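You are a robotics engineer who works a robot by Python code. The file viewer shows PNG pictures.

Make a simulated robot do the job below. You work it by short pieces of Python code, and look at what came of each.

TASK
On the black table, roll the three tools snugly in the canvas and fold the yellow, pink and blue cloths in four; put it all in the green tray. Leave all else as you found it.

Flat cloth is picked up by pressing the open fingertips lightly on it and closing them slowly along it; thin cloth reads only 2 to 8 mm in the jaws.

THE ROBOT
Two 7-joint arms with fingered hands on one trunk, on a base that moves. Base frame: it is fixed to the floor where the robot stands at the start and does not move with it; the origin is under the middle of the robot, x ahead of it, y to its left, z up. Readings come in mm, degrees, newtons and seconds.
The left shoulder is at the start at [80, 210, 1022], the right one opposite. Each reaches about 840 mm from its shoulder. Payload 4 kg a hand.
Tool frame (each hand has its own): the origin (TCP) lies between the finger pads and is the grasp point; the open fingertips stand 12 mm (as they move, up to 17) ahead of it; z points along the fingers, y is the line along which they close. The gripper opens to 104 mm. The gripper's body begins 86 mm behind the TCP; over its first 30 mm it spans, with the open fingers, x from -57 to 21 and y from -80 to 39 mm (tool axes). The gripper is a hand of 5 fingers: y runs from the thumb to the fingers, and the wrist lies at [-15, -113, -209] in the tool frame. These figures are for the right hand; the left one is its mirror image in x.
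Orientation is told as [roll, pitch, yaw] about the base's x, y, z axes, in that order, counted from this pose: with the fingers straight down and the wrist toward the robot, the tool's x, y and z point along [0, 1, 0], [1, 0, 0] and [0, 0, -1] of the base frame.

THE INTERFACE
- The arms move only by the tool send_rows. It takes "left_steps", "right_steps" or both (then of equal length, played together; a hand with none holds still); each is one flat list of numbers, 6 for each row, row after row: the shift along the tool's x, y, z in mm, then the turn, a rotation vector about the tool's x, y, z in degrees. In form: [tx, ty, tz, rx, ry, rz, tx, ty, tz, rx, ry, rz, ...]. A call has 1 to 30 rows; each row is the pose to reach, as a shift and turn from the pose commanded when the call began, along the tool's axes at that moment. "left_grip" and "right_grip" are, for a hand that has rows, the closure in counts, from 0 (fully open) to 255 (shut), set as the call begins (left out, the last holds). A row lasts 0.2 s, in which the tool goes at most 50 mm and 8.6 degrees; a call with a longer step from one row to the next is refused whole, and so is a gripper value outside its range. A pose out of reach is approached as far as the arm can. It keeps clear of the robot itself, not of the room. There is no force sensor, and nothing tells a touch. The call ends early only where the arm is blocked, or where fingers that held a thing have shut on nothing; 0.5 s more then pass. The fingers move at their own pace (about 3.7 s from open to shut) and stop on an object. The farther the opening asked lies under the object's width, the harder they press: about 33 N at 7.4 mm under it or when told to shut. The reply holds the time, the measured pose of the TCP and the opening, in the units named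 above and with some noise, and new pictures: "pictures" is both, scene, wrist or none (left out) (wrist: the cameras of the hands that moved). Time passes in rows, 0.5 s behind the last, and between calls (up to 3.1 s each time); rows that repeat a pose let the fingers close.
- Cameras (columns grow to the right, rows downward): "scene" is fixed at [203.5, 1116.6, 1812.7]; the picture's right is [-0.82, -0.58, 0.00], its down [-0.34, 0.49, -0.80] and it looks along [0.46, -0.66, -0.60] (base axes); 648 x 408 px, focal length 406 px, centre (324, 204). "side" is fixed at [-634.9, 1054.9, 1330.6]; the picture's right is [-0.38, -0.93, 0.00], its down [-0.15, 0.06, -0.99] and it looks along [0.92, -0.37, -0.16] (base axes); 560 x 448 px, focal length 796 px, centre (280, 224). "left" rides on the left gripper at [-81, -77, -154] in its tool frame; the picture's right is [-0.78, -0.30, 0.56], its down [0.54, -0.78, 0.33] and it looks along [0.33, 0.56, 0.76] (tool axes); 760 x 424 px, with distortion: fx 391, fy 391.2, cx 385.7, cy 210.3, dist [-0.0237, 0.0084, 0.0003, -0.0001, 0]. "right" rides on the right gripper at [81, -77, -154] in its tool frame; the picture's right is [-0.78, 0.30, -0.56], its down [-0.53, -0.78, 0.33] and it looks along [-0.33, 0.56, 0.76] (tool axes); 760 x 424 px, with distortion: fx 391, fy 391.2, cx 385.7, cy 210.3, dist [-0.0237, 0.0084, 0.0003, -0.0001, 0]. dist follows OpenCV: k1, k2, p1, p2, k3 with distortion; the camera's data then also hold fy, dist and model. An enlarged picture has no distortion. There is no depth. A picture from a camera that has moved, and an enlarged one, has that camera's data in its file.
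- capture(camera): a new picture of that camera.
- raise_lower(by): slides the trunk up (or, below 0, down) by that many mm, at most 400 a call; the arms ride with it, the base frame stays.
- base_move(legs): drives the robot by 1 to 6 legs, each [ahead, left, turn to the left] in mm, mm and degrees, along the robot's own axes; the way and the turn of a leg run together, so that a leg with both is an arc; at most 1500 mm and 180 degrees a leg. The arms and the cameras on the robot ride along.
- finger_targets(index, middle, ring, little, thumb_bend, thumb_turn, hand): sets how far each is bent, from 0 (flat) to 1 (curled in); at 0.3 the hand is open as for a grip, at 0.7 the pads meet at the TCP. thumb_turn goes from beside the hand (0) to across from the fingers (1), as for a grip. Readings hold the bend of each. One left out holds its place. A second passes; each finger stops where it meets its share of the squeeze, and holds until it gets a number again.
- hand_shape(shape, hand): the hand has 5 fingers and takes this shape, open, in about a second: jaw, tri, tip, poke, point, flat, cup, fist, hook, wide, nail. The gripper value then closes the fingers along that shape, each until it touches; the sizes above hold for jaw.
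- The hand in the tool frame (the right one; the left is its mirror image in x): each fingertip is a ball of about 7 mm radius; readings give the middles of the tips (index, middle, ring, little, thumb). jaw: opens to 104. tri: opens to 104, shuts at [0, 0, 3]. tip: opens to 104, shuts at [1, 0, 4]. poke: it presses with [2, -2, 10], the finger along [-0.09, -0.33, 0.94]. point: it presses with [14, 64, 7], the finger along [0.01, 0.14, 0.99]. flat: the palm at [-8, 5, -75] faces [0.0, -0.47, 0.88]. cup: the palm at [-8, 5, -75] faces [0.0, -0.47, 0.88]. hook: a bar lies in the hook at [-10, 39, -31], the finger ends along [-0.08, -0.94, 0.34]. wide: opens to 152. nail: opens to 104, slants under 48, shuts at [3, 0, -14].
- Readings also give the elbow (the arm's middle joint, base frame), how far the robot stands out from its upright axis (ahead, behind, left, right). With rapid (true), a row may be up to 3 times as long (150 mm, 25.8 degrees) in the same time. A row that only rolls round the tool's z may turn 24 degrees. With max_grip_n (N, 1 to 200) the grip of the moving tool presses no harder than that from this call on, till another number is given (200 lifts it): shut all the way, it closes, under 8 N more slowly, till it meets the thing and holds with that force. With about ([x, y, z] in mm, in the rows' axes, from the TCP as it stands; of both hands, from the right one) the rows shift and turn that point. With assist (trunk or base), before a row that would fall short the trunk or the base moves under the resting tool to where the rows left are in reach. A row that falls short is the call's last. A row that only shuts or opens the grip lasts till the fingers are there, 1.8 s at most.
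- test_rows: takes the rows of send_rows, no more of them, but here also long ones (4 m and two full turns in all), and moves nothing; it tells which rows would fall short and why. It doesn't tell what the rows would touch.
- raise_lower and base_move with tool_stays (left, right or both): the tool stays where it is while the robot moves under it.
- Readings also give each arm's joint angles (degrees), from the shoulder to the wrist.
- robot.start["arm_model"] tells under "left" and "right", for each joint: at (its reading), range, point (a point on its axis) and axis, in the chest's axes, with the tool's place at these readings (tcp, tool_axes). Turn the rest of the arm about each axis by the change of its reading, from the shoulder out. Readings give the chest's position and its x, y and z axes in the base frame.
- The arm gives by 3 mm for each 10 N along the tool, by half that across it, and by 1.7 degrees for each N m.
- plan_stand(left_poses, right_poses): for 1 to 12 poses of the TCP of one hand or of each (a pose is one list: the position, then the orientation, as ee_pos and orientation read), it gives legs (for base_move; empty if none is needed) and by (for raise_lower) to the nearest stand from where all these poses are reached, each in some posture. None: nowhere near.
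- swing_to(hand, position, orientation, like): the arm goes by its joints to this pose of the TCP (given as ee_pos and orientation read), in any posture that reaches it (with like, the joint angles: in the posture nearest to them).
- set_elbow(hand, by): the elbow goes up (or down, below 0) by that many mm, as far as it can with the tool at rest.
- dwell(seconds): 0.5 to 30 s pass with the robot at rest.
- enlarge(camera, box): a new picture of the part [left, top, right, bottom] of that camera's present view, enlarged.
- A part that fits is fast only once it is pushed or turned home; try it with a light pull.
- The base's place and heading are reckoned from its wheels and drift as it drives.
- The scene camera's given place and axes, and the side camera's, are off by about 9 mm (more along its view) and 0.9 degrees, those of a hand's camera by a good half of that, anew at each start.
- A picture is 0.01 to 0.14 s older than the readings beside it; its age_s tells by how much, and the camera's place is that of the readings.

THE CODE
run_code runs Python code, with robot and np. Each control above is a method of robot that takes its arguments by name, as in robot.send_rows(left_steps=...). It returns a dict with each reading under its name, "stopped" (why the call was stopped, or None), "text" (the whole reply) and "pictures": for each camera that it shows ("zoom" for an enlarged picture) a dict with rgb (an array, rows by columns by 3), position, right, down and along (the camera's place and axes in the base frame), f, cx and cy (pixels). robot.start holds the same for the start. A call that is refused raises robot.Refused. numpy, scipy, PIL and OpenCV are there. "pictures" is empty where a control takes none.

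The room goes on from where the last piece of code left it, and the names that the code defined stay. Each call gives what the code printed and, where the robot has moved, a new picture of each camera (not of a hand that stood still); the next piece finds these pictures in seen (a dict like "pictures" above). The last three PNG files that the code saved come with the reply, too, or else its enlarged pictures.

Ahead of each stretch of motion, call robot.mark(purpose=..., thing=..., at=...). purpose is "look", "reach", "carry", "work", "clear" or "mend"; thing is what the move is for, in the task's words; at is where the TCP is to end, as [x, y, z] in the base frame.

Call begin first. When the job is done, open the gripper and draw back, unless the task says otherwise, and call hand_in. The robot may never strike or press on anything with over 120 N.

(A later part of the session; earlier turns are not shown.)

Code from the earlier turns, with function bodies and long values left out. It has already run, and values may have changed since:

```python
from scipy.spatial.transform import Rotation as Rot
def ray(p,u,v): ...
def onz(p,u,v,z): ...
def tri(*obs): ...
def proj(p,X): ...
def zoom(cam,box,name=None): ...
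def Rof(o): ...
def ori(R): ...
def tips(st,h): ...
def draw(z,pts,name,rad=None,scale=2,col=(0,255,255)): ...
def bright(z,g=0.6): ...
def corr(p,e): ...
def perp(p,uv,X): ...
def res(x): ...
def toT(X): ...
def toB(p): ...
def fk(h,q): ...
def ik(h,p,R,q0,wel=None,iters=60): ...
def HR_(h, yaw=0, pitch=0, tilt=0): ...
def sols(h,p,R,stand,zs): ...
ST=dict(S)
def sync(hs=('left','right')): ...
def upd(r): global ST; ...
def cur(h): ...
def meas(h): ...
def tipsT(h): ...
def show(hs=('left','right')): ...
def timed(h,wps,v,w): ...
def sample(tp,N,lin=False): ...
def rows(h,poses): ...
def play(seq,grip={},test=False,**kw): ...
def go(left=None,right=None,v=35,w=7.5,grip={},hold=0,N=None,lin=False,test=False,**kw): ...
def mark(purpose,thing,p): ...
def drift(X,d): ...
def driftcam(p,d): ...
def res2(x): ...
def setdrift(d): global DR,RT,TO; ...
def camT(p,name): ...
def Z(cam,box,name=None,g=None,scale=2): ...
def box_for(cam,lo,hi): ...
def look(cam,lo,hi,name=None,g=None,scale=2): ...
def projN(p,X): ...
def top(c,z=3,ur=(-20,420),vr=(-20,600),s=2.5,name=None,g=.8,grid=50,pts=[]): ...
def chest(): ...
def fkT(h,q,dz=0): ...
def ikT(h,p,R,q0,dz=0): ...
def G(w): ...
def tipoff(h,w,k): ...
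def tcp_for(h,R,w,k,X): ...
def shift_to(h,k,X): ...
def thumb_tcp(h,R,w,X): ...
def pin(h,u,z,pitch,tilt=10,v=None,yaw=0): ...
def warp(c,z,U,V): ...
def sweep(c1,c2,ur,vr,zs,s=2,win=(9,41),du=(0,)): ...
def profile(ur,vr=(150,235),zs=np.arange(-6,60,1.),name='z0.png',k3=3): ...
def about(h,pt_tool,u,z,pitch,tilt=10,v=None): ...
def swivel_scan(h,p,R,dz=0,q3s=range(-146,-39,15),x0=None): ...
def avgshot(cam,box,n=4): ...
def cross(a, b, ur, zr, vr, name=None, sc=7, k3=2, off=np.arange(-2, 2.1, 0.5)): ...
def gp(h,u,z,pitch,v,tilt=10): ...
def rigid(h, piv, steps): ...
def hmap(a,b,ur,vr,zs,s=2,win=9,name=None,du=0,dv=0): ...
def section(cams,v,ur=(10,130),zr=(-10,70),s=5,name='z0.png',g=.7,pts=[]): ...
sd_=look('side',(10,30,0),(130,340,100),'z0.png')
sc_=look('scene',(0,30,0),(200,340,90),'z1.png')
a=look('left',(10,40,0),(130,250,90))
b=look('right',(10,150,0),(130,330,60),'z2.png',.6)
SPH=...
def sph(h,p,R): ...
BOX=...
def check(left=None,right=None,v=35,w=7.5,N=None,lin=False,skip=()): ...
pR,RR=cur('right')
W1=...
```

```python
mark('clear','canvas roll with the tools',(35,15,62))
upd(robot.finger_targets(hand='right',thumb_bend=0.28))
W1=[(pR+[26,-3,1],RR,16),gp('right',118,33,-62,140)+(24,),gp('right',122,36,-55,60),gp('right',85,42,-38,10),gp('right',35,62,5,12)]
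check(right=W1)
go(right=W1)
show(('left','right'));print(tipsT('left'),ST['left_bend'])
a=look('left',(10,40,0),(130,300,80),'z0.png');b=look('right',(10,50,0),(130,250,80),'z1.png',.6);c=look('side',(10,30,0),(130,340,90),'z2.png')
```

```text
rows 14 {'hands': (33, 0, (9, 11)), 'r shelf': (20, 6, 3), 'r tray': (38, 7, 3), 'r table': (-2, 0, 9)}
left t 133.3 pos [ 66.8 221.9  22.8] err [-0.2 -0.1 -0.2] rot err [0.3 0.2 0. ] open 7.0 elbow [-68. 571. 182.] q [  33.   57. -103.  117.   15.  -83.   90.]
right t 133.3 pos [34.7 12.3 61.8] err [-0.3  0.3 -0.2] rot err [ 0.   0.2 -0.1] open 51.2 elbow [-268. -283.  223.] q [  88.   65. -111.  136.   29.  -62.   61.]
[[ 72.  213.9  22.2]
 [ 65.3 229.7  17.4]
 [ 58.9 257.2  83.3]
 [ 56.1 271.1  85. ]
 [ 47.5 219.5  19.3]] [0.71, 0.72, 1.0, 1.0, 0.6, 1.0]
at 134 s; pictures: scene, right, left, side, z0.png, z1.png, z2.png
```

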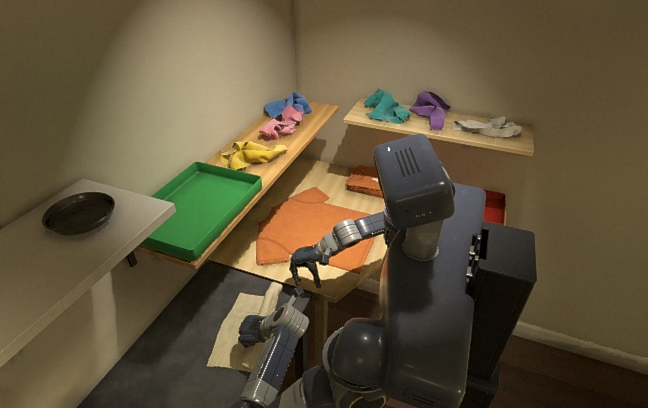

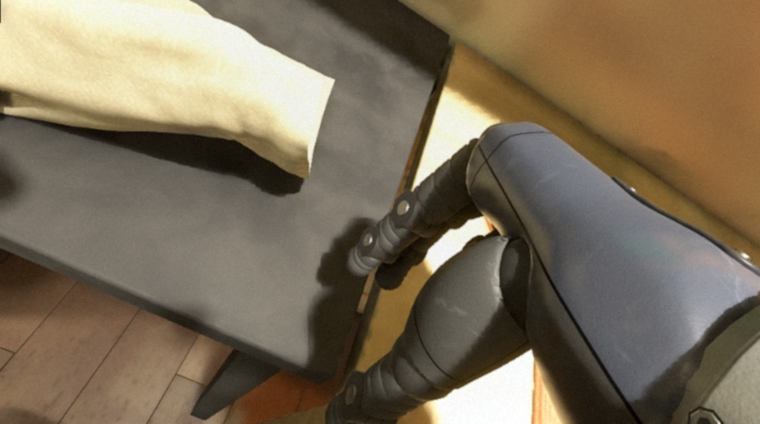

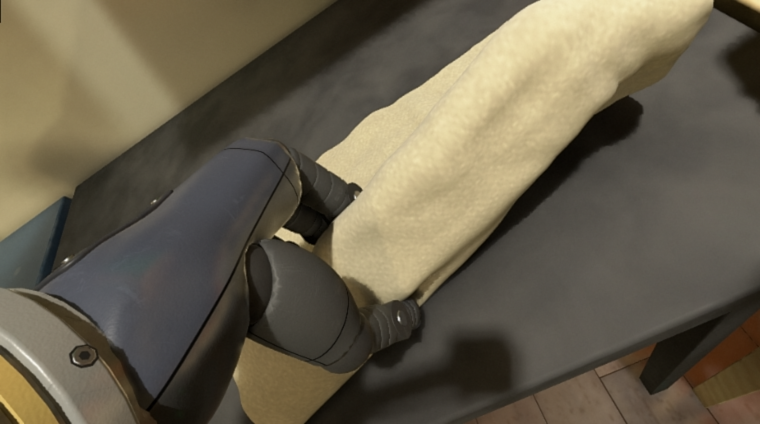

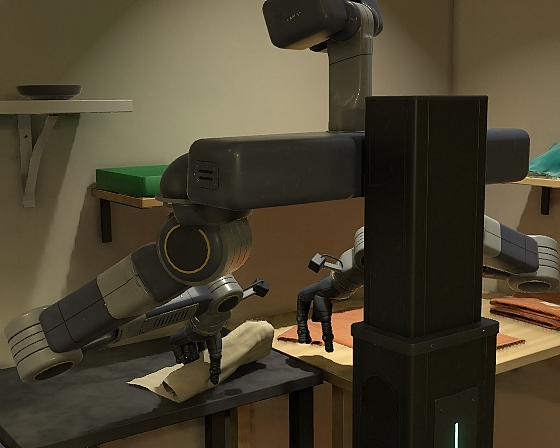

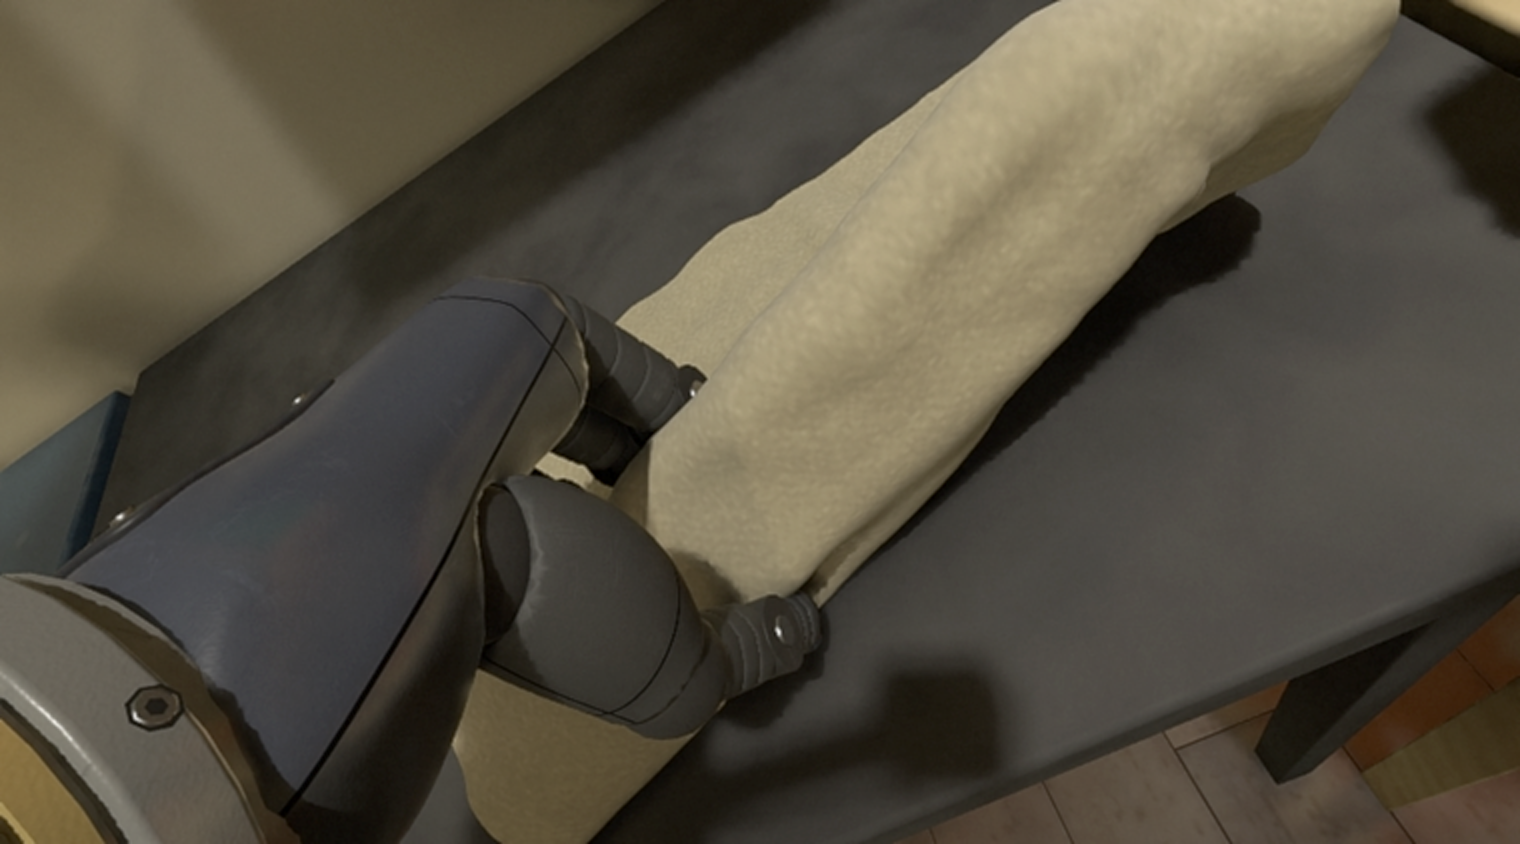

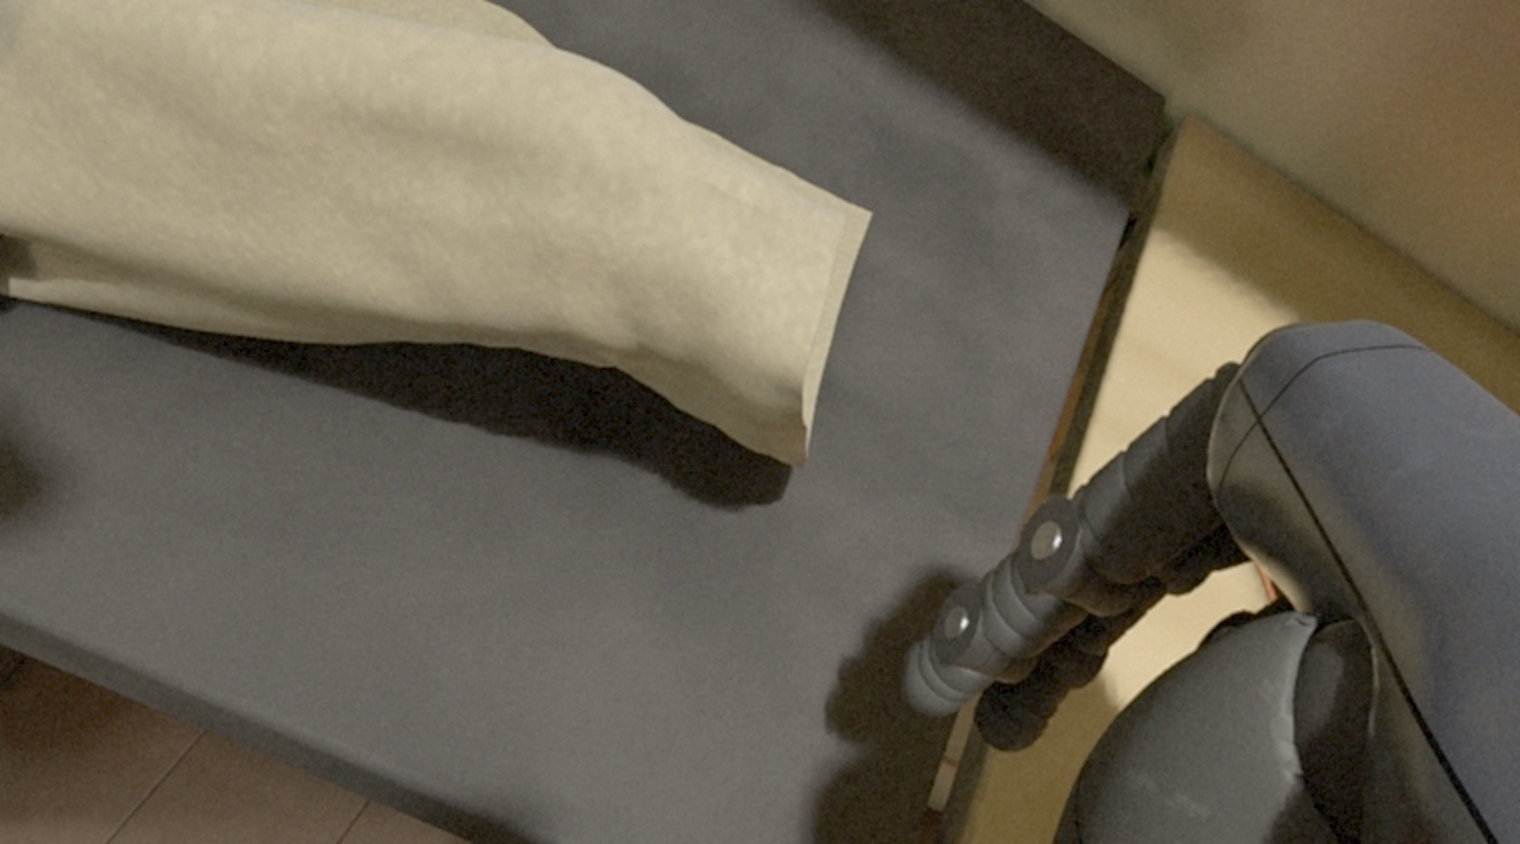

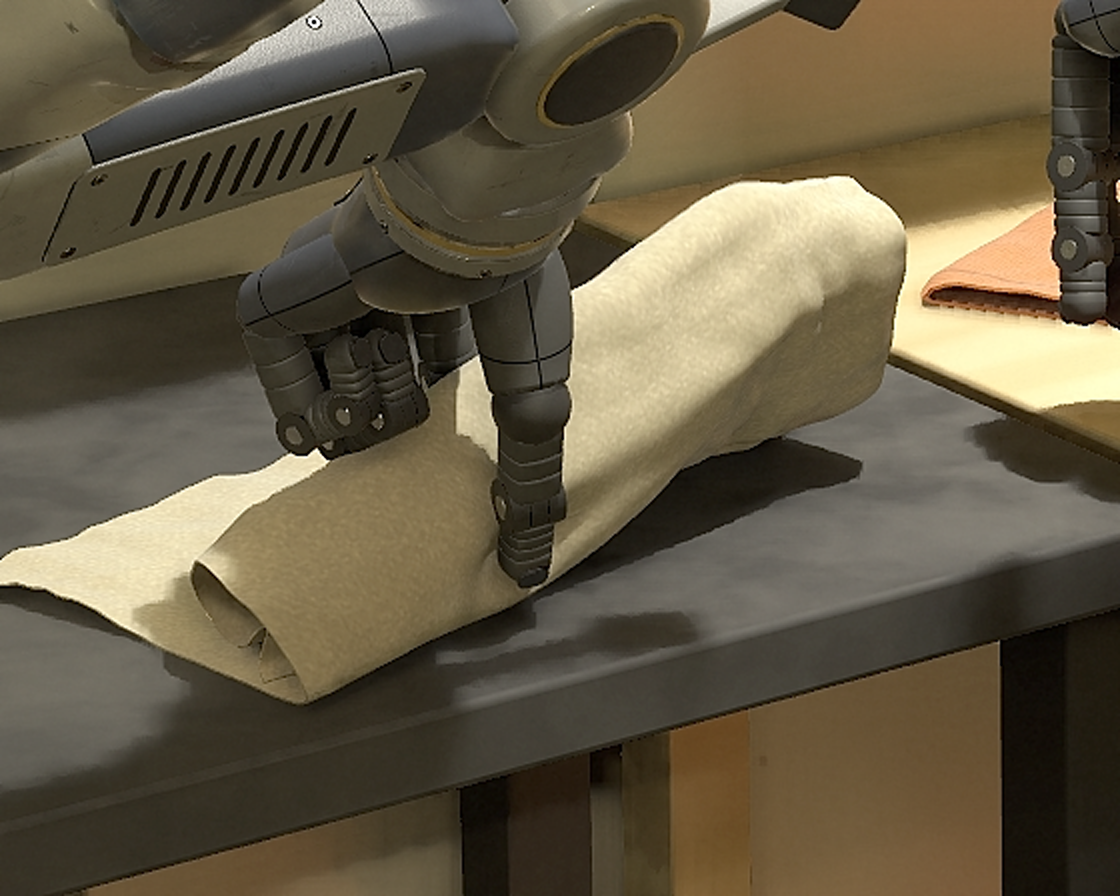

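```python
sc_=look('scene',(0,30,0),(200,340,90));sd_=c
section([a,b,sc_,sd_],135,ur=(10,140),zr=(-10,110),s=4,name='z0.png')
section([a,b,sc_,sd_],185,ur=(10,140),zr=(-10,110),s=4,name='z1.png')
draw(bright(sc_,.8),[],'z2.png')
```

```text
at 134 s; pictures: z0.png, z1.png, z2.png
```

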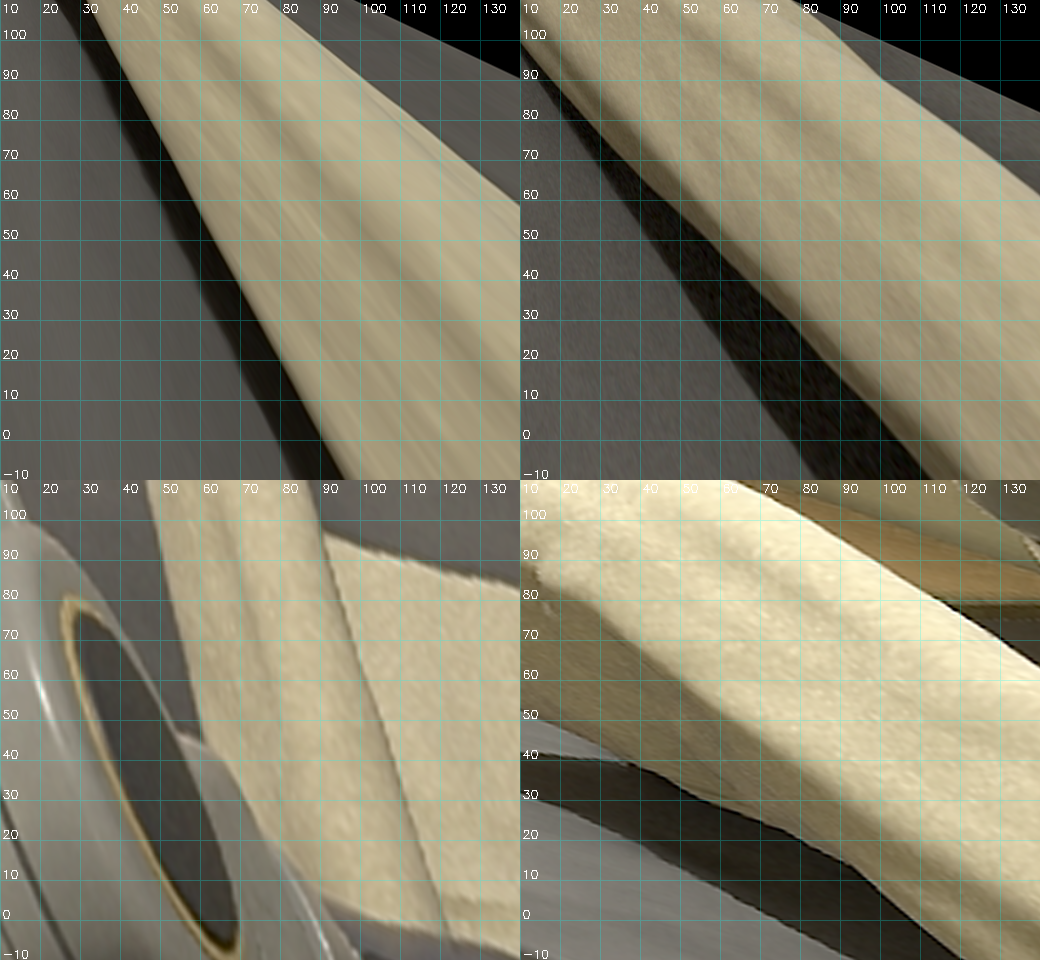

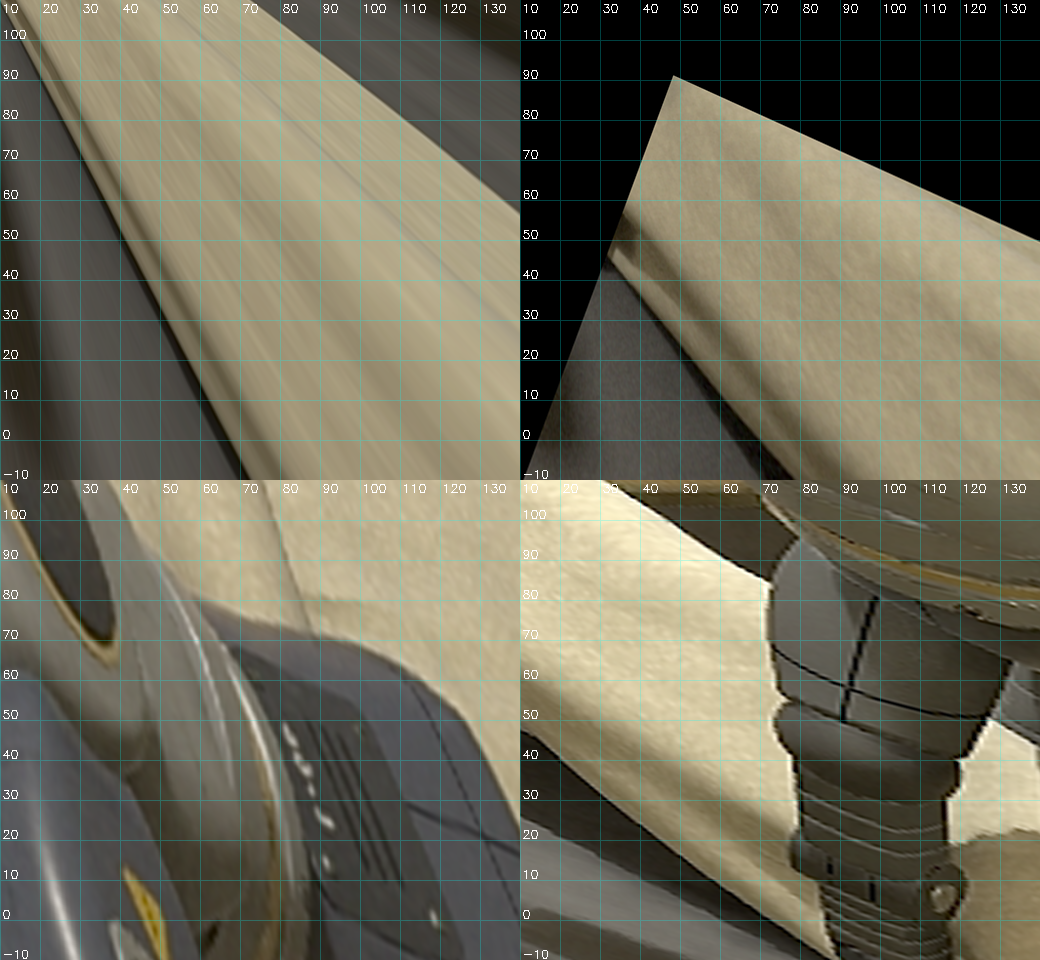

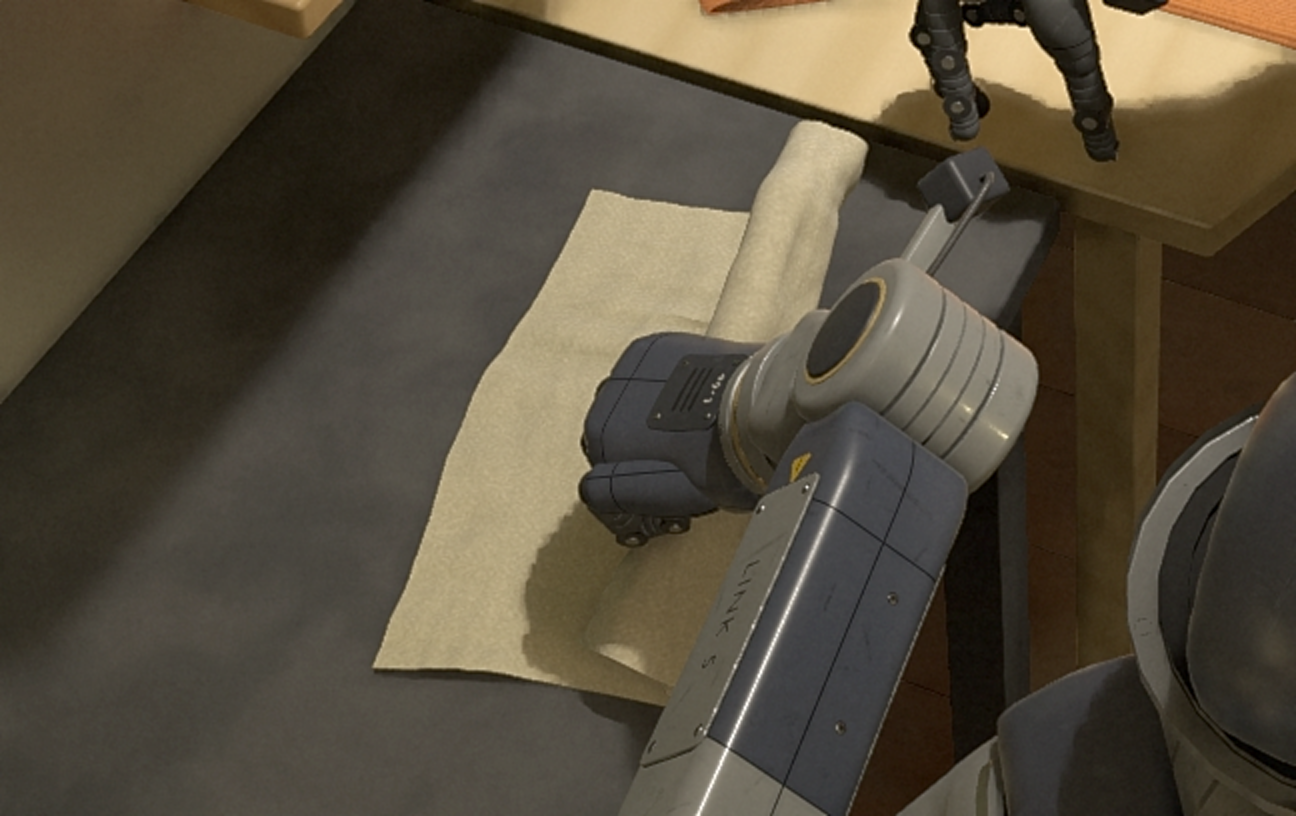

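```python
def align(d,to=(0,-1,0)):
    d=np.array(d,float)/np.linalg.norm(d);ax=np.cross(d,to);return ax/np.linalg.norm(ax)*np.arcsin(np.linalg.norm(ax))
def rig2(h,piv,q,steps):
    p,R=cur(h);o=R.T@(np.array(piv,float)-p);out=[]
    for X,a,f in steps:
        R2=Rot.from_euler('y',a,degrees=True).as_matrix()@Rot.from_rotvec(q*f).as_matrix()@R
        out.append((np.array(X,float)-R2@o,R2))
    return out
q=align((0.20,-1,0.36));print(np.degrees(q))
WL=rig2('left',(58,215,42),q,[((64,215,43),10,.7),((70,215,45),30,1),((77,215,49),60,1),((83,215,53),88,1)])
for p,R in WL: print(p,R[:,2],sph('left',p,R)[0][[0,3]].round())
check(left=WL,v=25,w=6);go(left=WL,v=25,w=6,test=True)
```

```text
[ 19.6   0.  -10.9]
[ 71.  225.   24.5] [-0.1  0.1 -1. ] [[  0. 148. 183.]
 [-14. 245. 246.]]
[ 71.4 226.1  25.9] [-0.4  0.2 -0.9] [[ 51. 140. 194.]
 [ 69. 232. 264.]]
[ 68.6 226.1  31.8] [-0.8  0.2 -0.6] [[135. 140. 188.]
 [185. 232. 239.]]
[ 67.5 226.1  41.7] [-1.   0.2 -0.1] [[200. 140. 148.]
 [268. 232. 170.]]
rows 17 {'l shelf': (28, 9, 3), 'l table': (-3, 16, 9)}
every row is in reach
left fingertips at the last pose, as now bent (base frame): [[731.0, 633.0, 838.0], [727.0, 651.0, 841.0], [795.0, 673.0, 847.0], [798.0, 685.0, 847.0], [727.0, 644.0, 861.0]]
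at 134 s; pictures: scene, side
```

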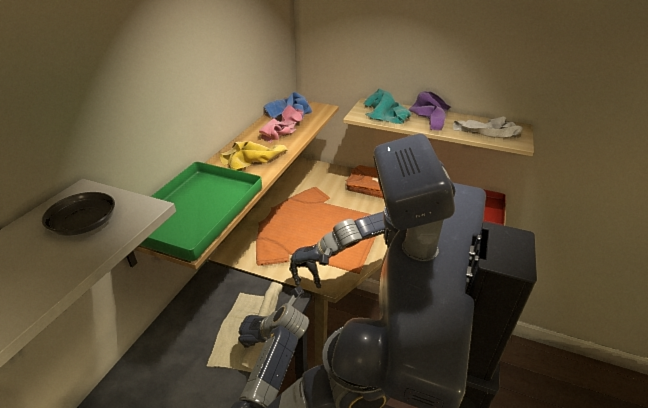

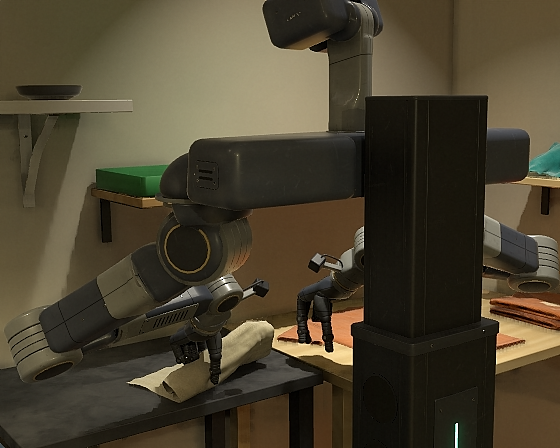

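```python
mark('work','canvas roll with the tools',(68,226,45))
WL=rig2('left',(58,215,42),q,[((64,215,43),12,.75),((71,215,46),38,1),((77,215,51),62,1),((83,215,57),88,1)])
go(left=WL[:2],v=25,w=6)
show(('left',));print(tipsT('left'),ST['left_bend'])
a=look('left',(10,40,0),(130,300,80),'z0.png');b=look('right',(10,50,0),(130,250,80));c=look('side',(10,30,0),(130,340,90),'z2.png');sc_=look('scene',(0,30,0),(200,340,90),'z1.png')
```

```text
left t 136.1 pos [ 70.  225.   26.4] err [ 0.3 -1.1 -0.5] rot err [-0.1  0.3 -0.3] open 5.2 elbow [ -7. 511. 226.] q [ 16.  68. -82.  85.  66. -95.  50.]
[[ 70.2 217.   22.3]
 [ 69.6 234.3  23. ]
 [110.2 239.4  82.5]
 [113.9 252.2  87.6]
 [ 53.4 226.   34.5]] [0.71, 0.72, 1.0, 1.0, 0.61, 1.0]
at 136 s; pictures: scene, left, side, z0.png, z2.png, z1.png
```

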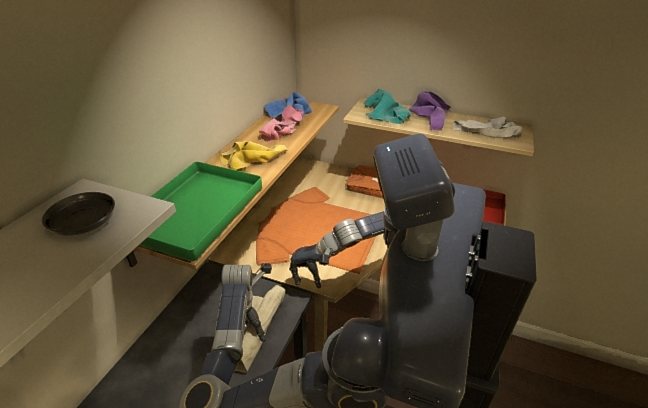

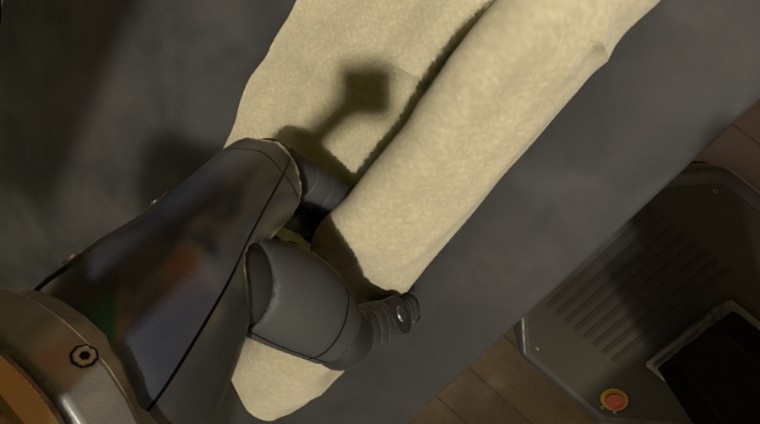

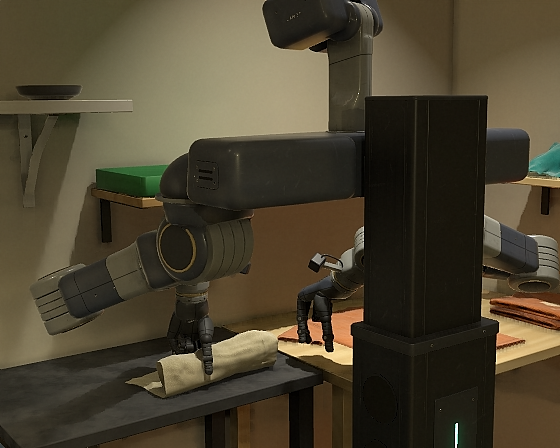

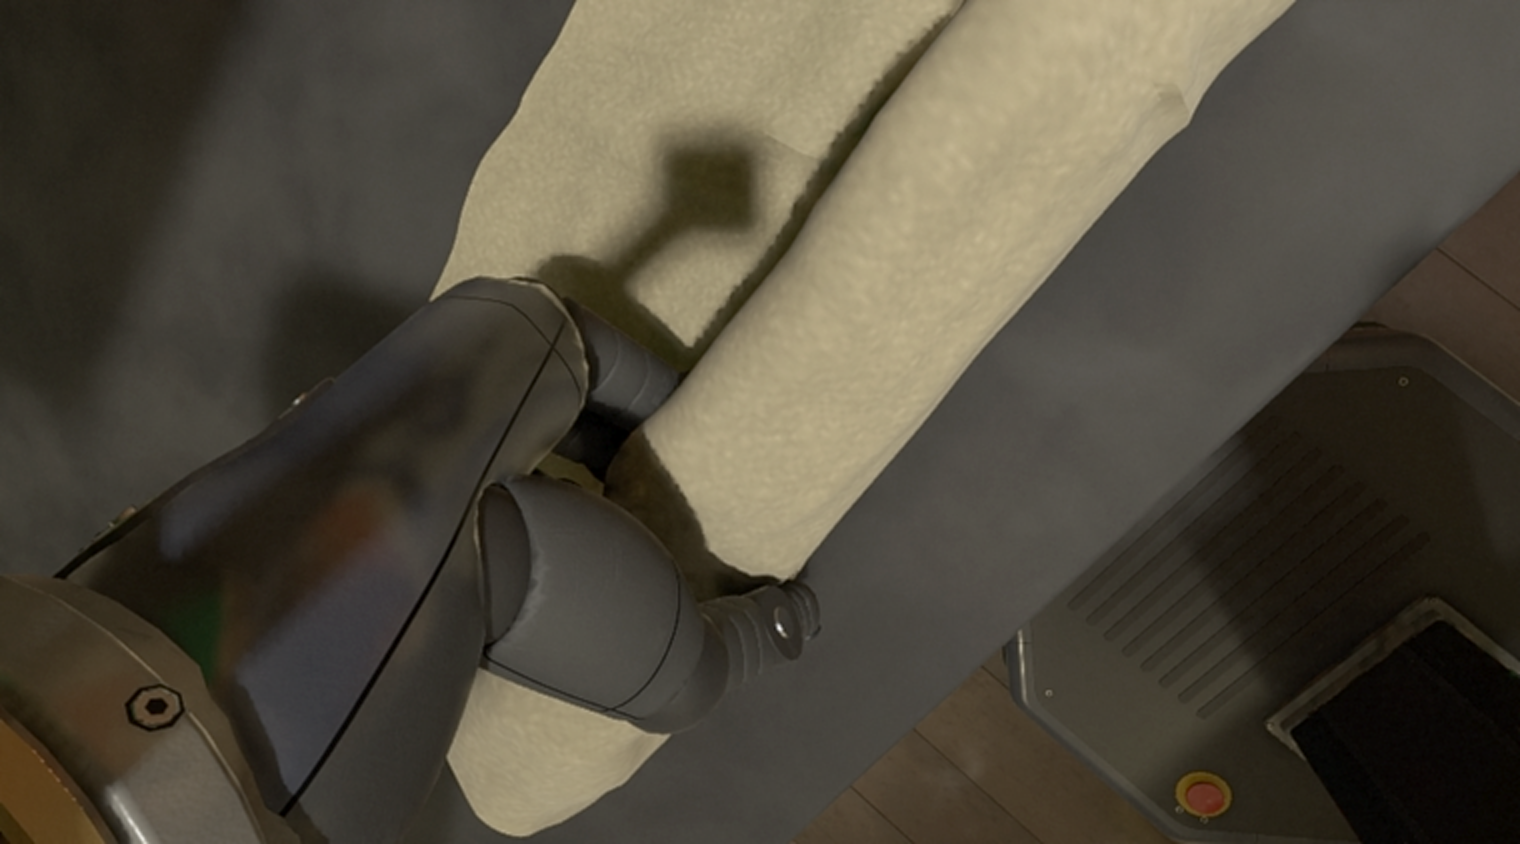

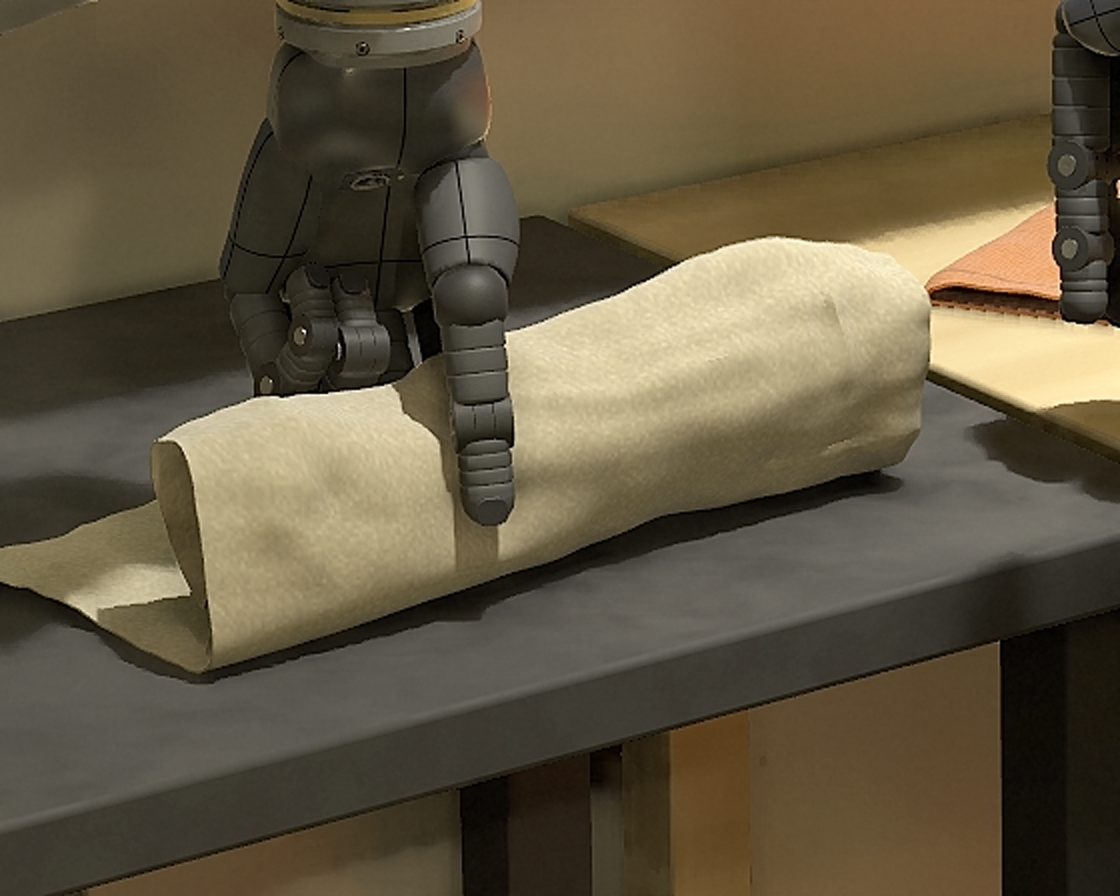

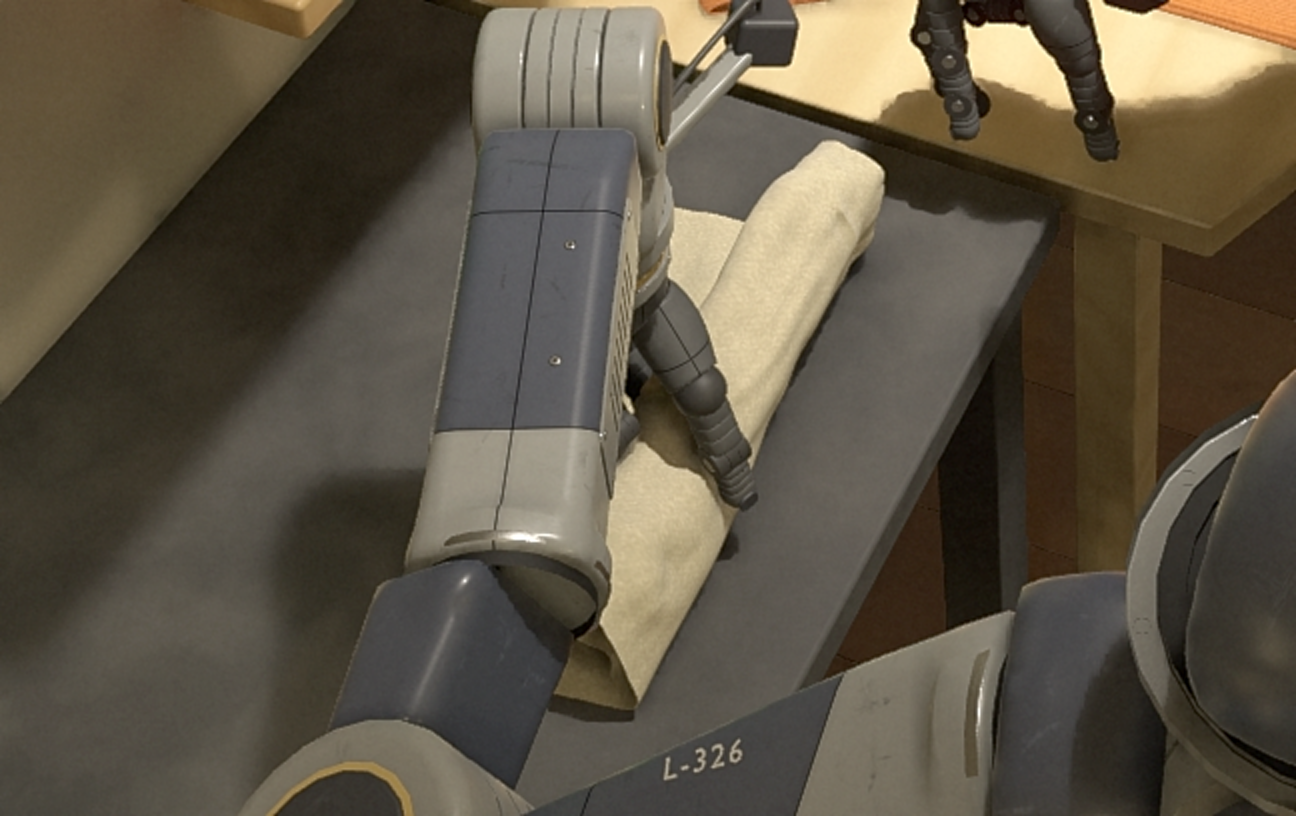

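```python
WR=[gp('right',22,85,22,60,6),gp('right',22,100,45,150,0)]
check(left=WL[2:],right=WR,v=25,w=6);go(left=WL[2:],right=WR,v=25,w=6,test=True)
go(left=WL[2:],right=WR,v=25,w=6,grip={'right':G(72)})
show(('left','right'));print(tipsT('left'),ST['left_bend'],tipsT('right'))
a=look('left',(10,100,0),(130,300,80),'z0.png');b=look('right',(30,100,0),(130,300,90),'z1.png');c=look('side',(10,30,0),(130,340,90),'z2.png');sc_=look('scene',(0,30,0),(200,340,90))
```

```text
rows 9 {'l shelf': (28, 1, 3), 'l table': (1, 8, 9)}
every row is in reach
left fingertips at the last pose, as now bent (base frame): [[731.0, 635.0, 842.0], [727.0, 651.0, 844.0], [795.0, 673.0, 851.0], [798.0, 685.0, 851.0], [727.0, 642.0, 863.0]]
right fingertips at the last pose, as now bent (base frame): [[709.0, 568.0, 899.0], [715.0, 552.0, 900.0], [664.0, 522.0, 943.0], [663.0, 509.0, 946.0], [666.0, 541.0, 857.0]]
left t 139.3 pos [ 67.4 226.1  44.9] err [-0.1 -0.1 -0.8] rot err [ 0.4 -0.1 -0.1] open 5.0 elbow [ 23. 384. 269.] q [ -10.   75. -101.   18.  118. -115.   15.]
right t 139.3 pos [ 22.  150.5  99.5] err [-0.   0.5 -0.5] rot err [0.1 0.2 0.4] open 72.0 elbow [-177. -155.   95.] q [  57.   32. -143.  127.  -64.  -96.   80.]
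[[ 63.6 218.6  43. ]
 [ 64.6 235.3  43.1]
 [136.3 240.3  50.9]
 [142.5 253.   51.4]
 [ 62.9 228.   62.6]] [0.71, 0.72, 1.0, 1.0, 0.62, 1.0] [[ 56.  160.2 127.8]
 [ 56.  141.7 128.1]
 [-21.2 124.5 134.2]
 [-28.2 114.2 137.6]
 [ -7.4 150.2  65.4]]
at 139 s; pictures: scene, right, left, side, z0.png, z1.png, z2.png
```

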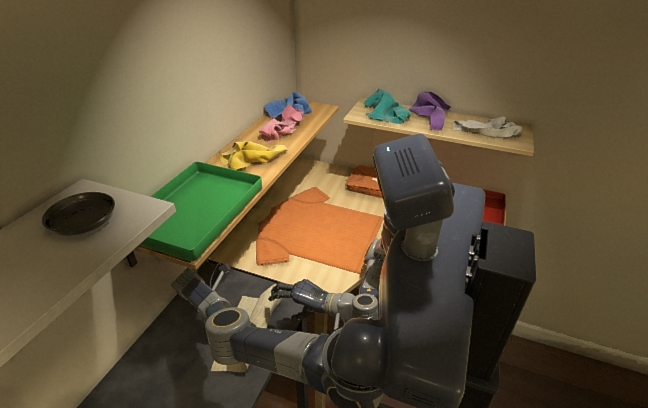

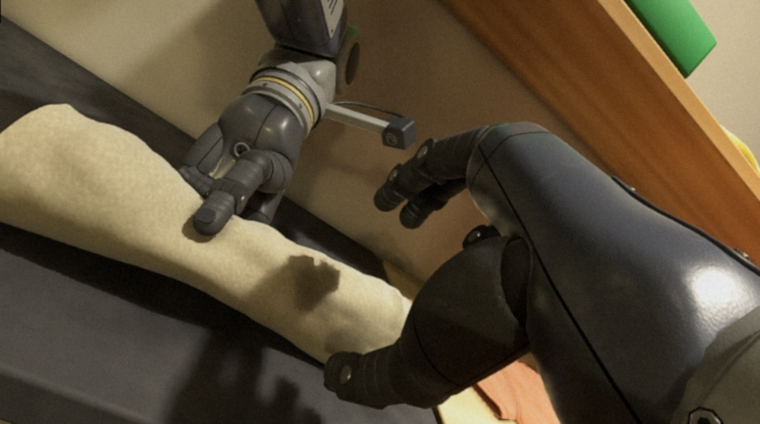

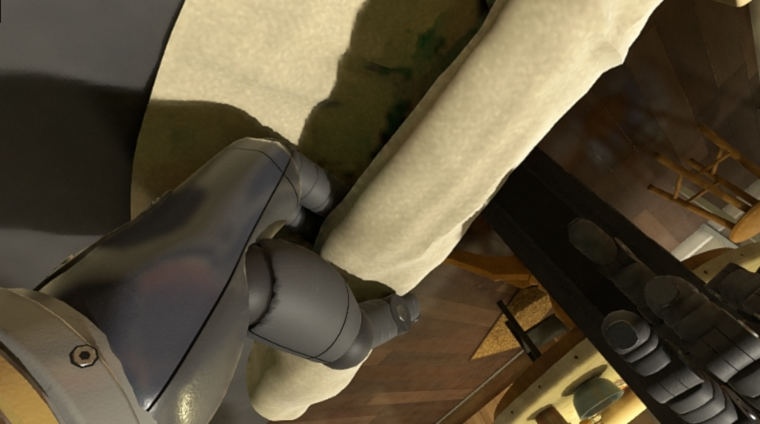

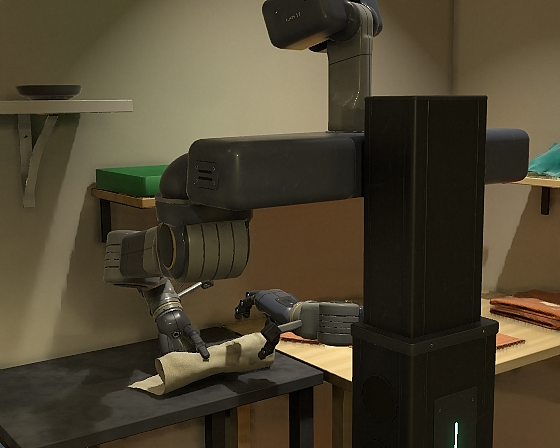

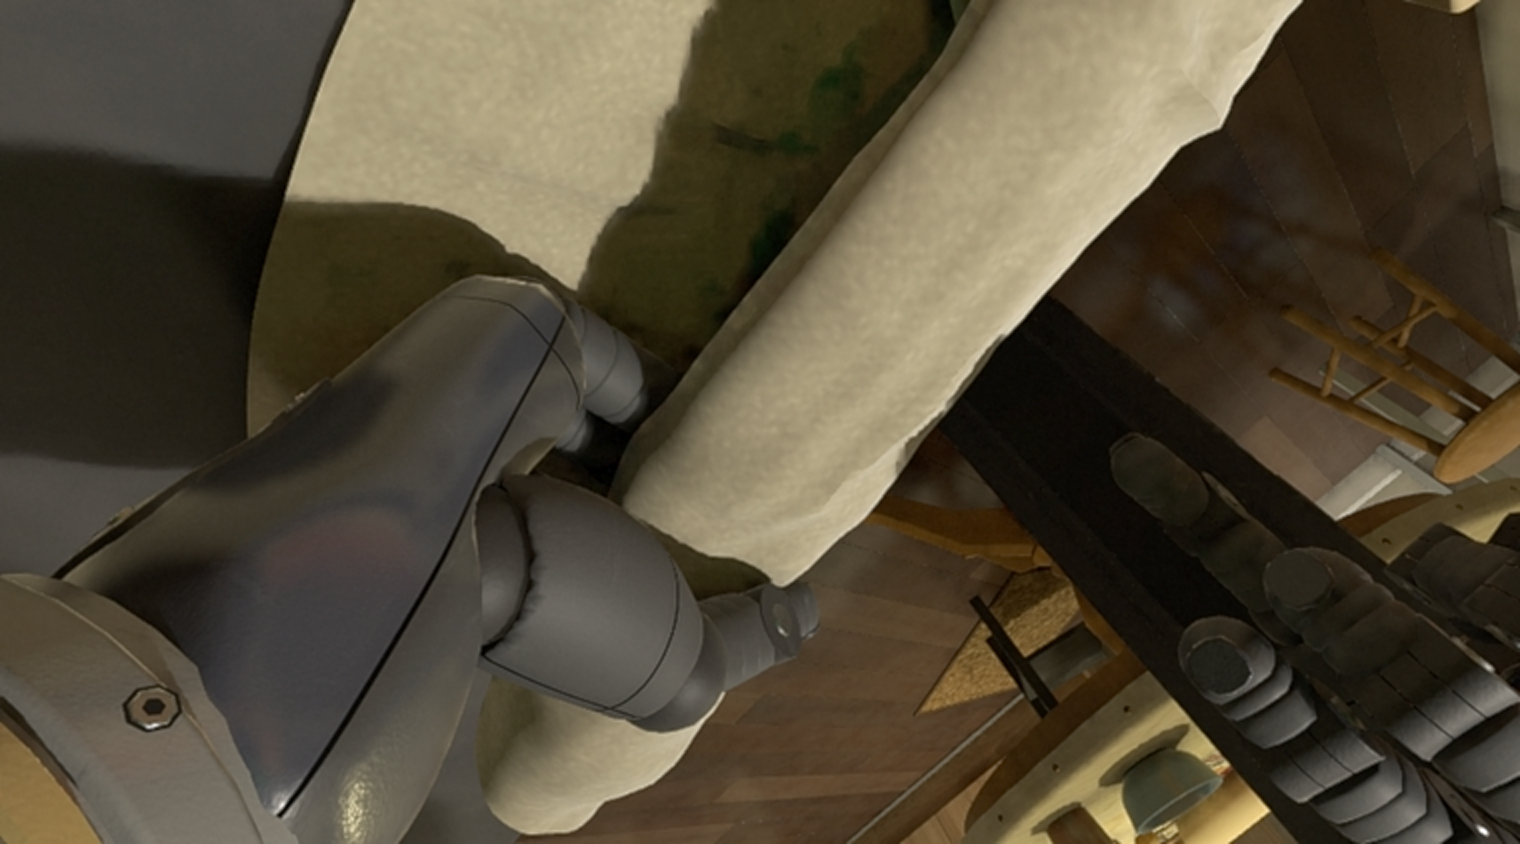

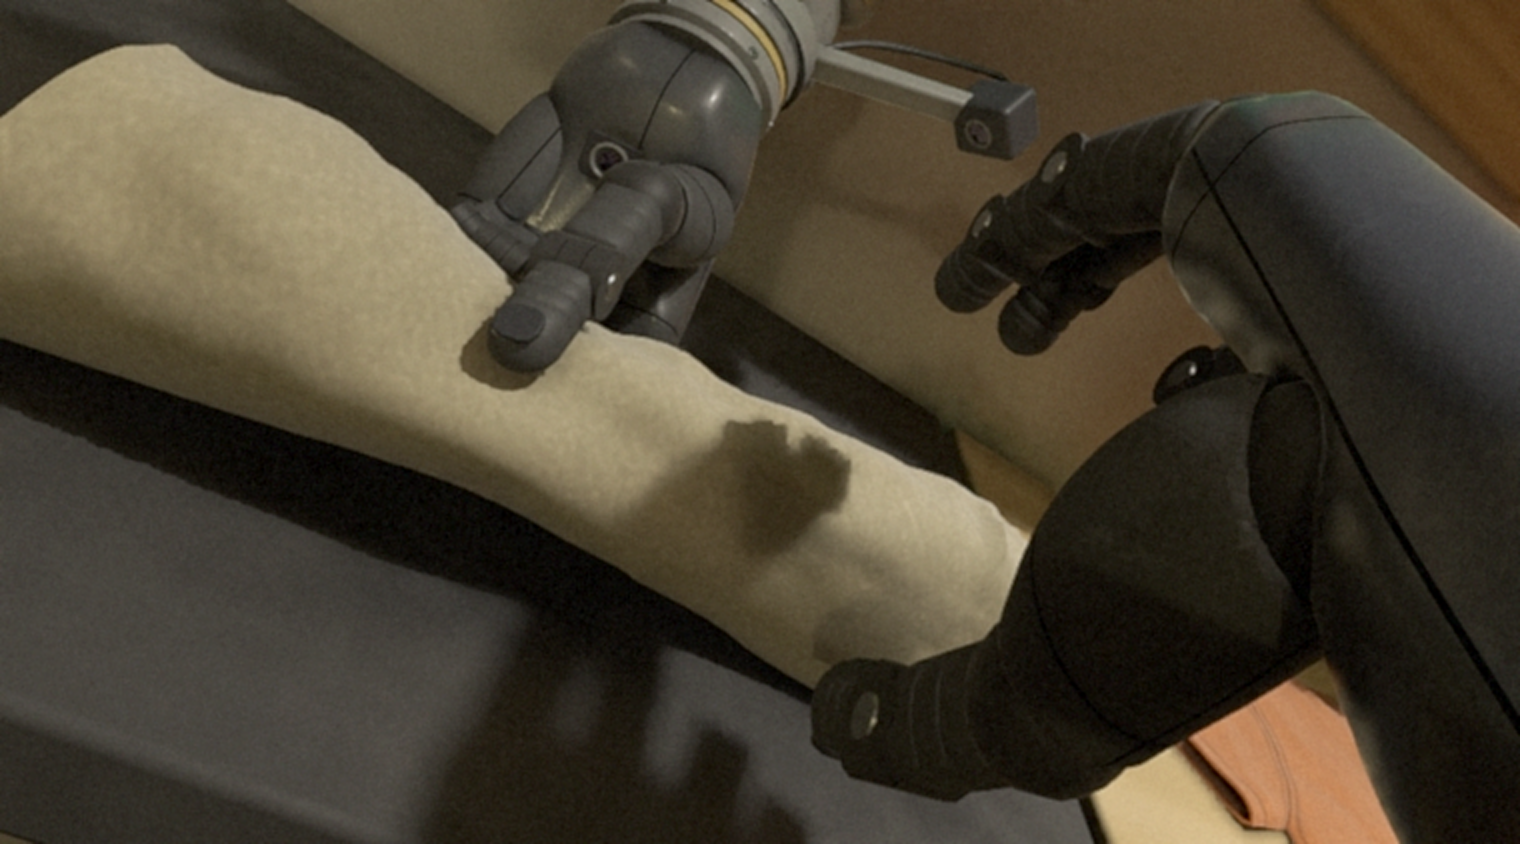

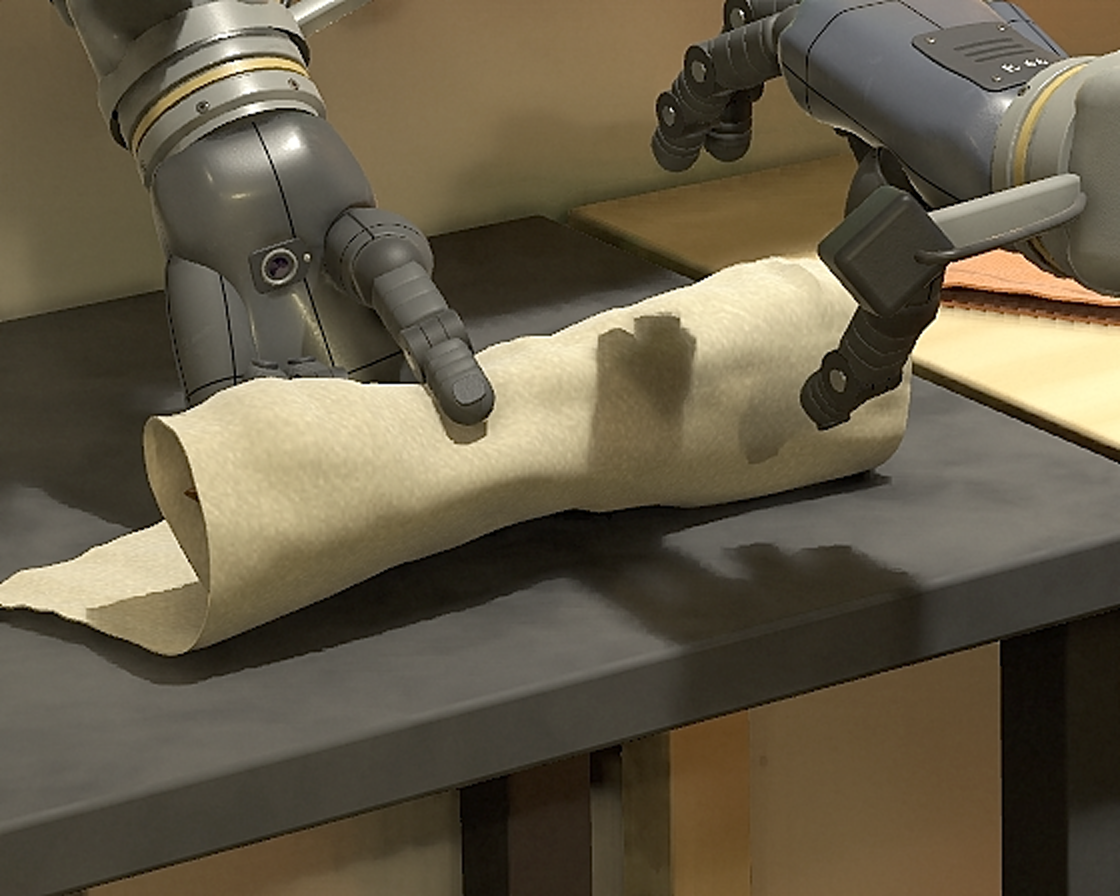

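```python
e=look('side',(50,290,30),(110,335,75),'z1.png',.55)
section([a,b,sc_,c],170,ur=(20,150),zr=(-10,100),s=4,name='z0.png')
draw(bright(sc_,.8),[],'z2.png')
```

```text
at 139 s; pictures: z1.png, z0.png, z2.png
```

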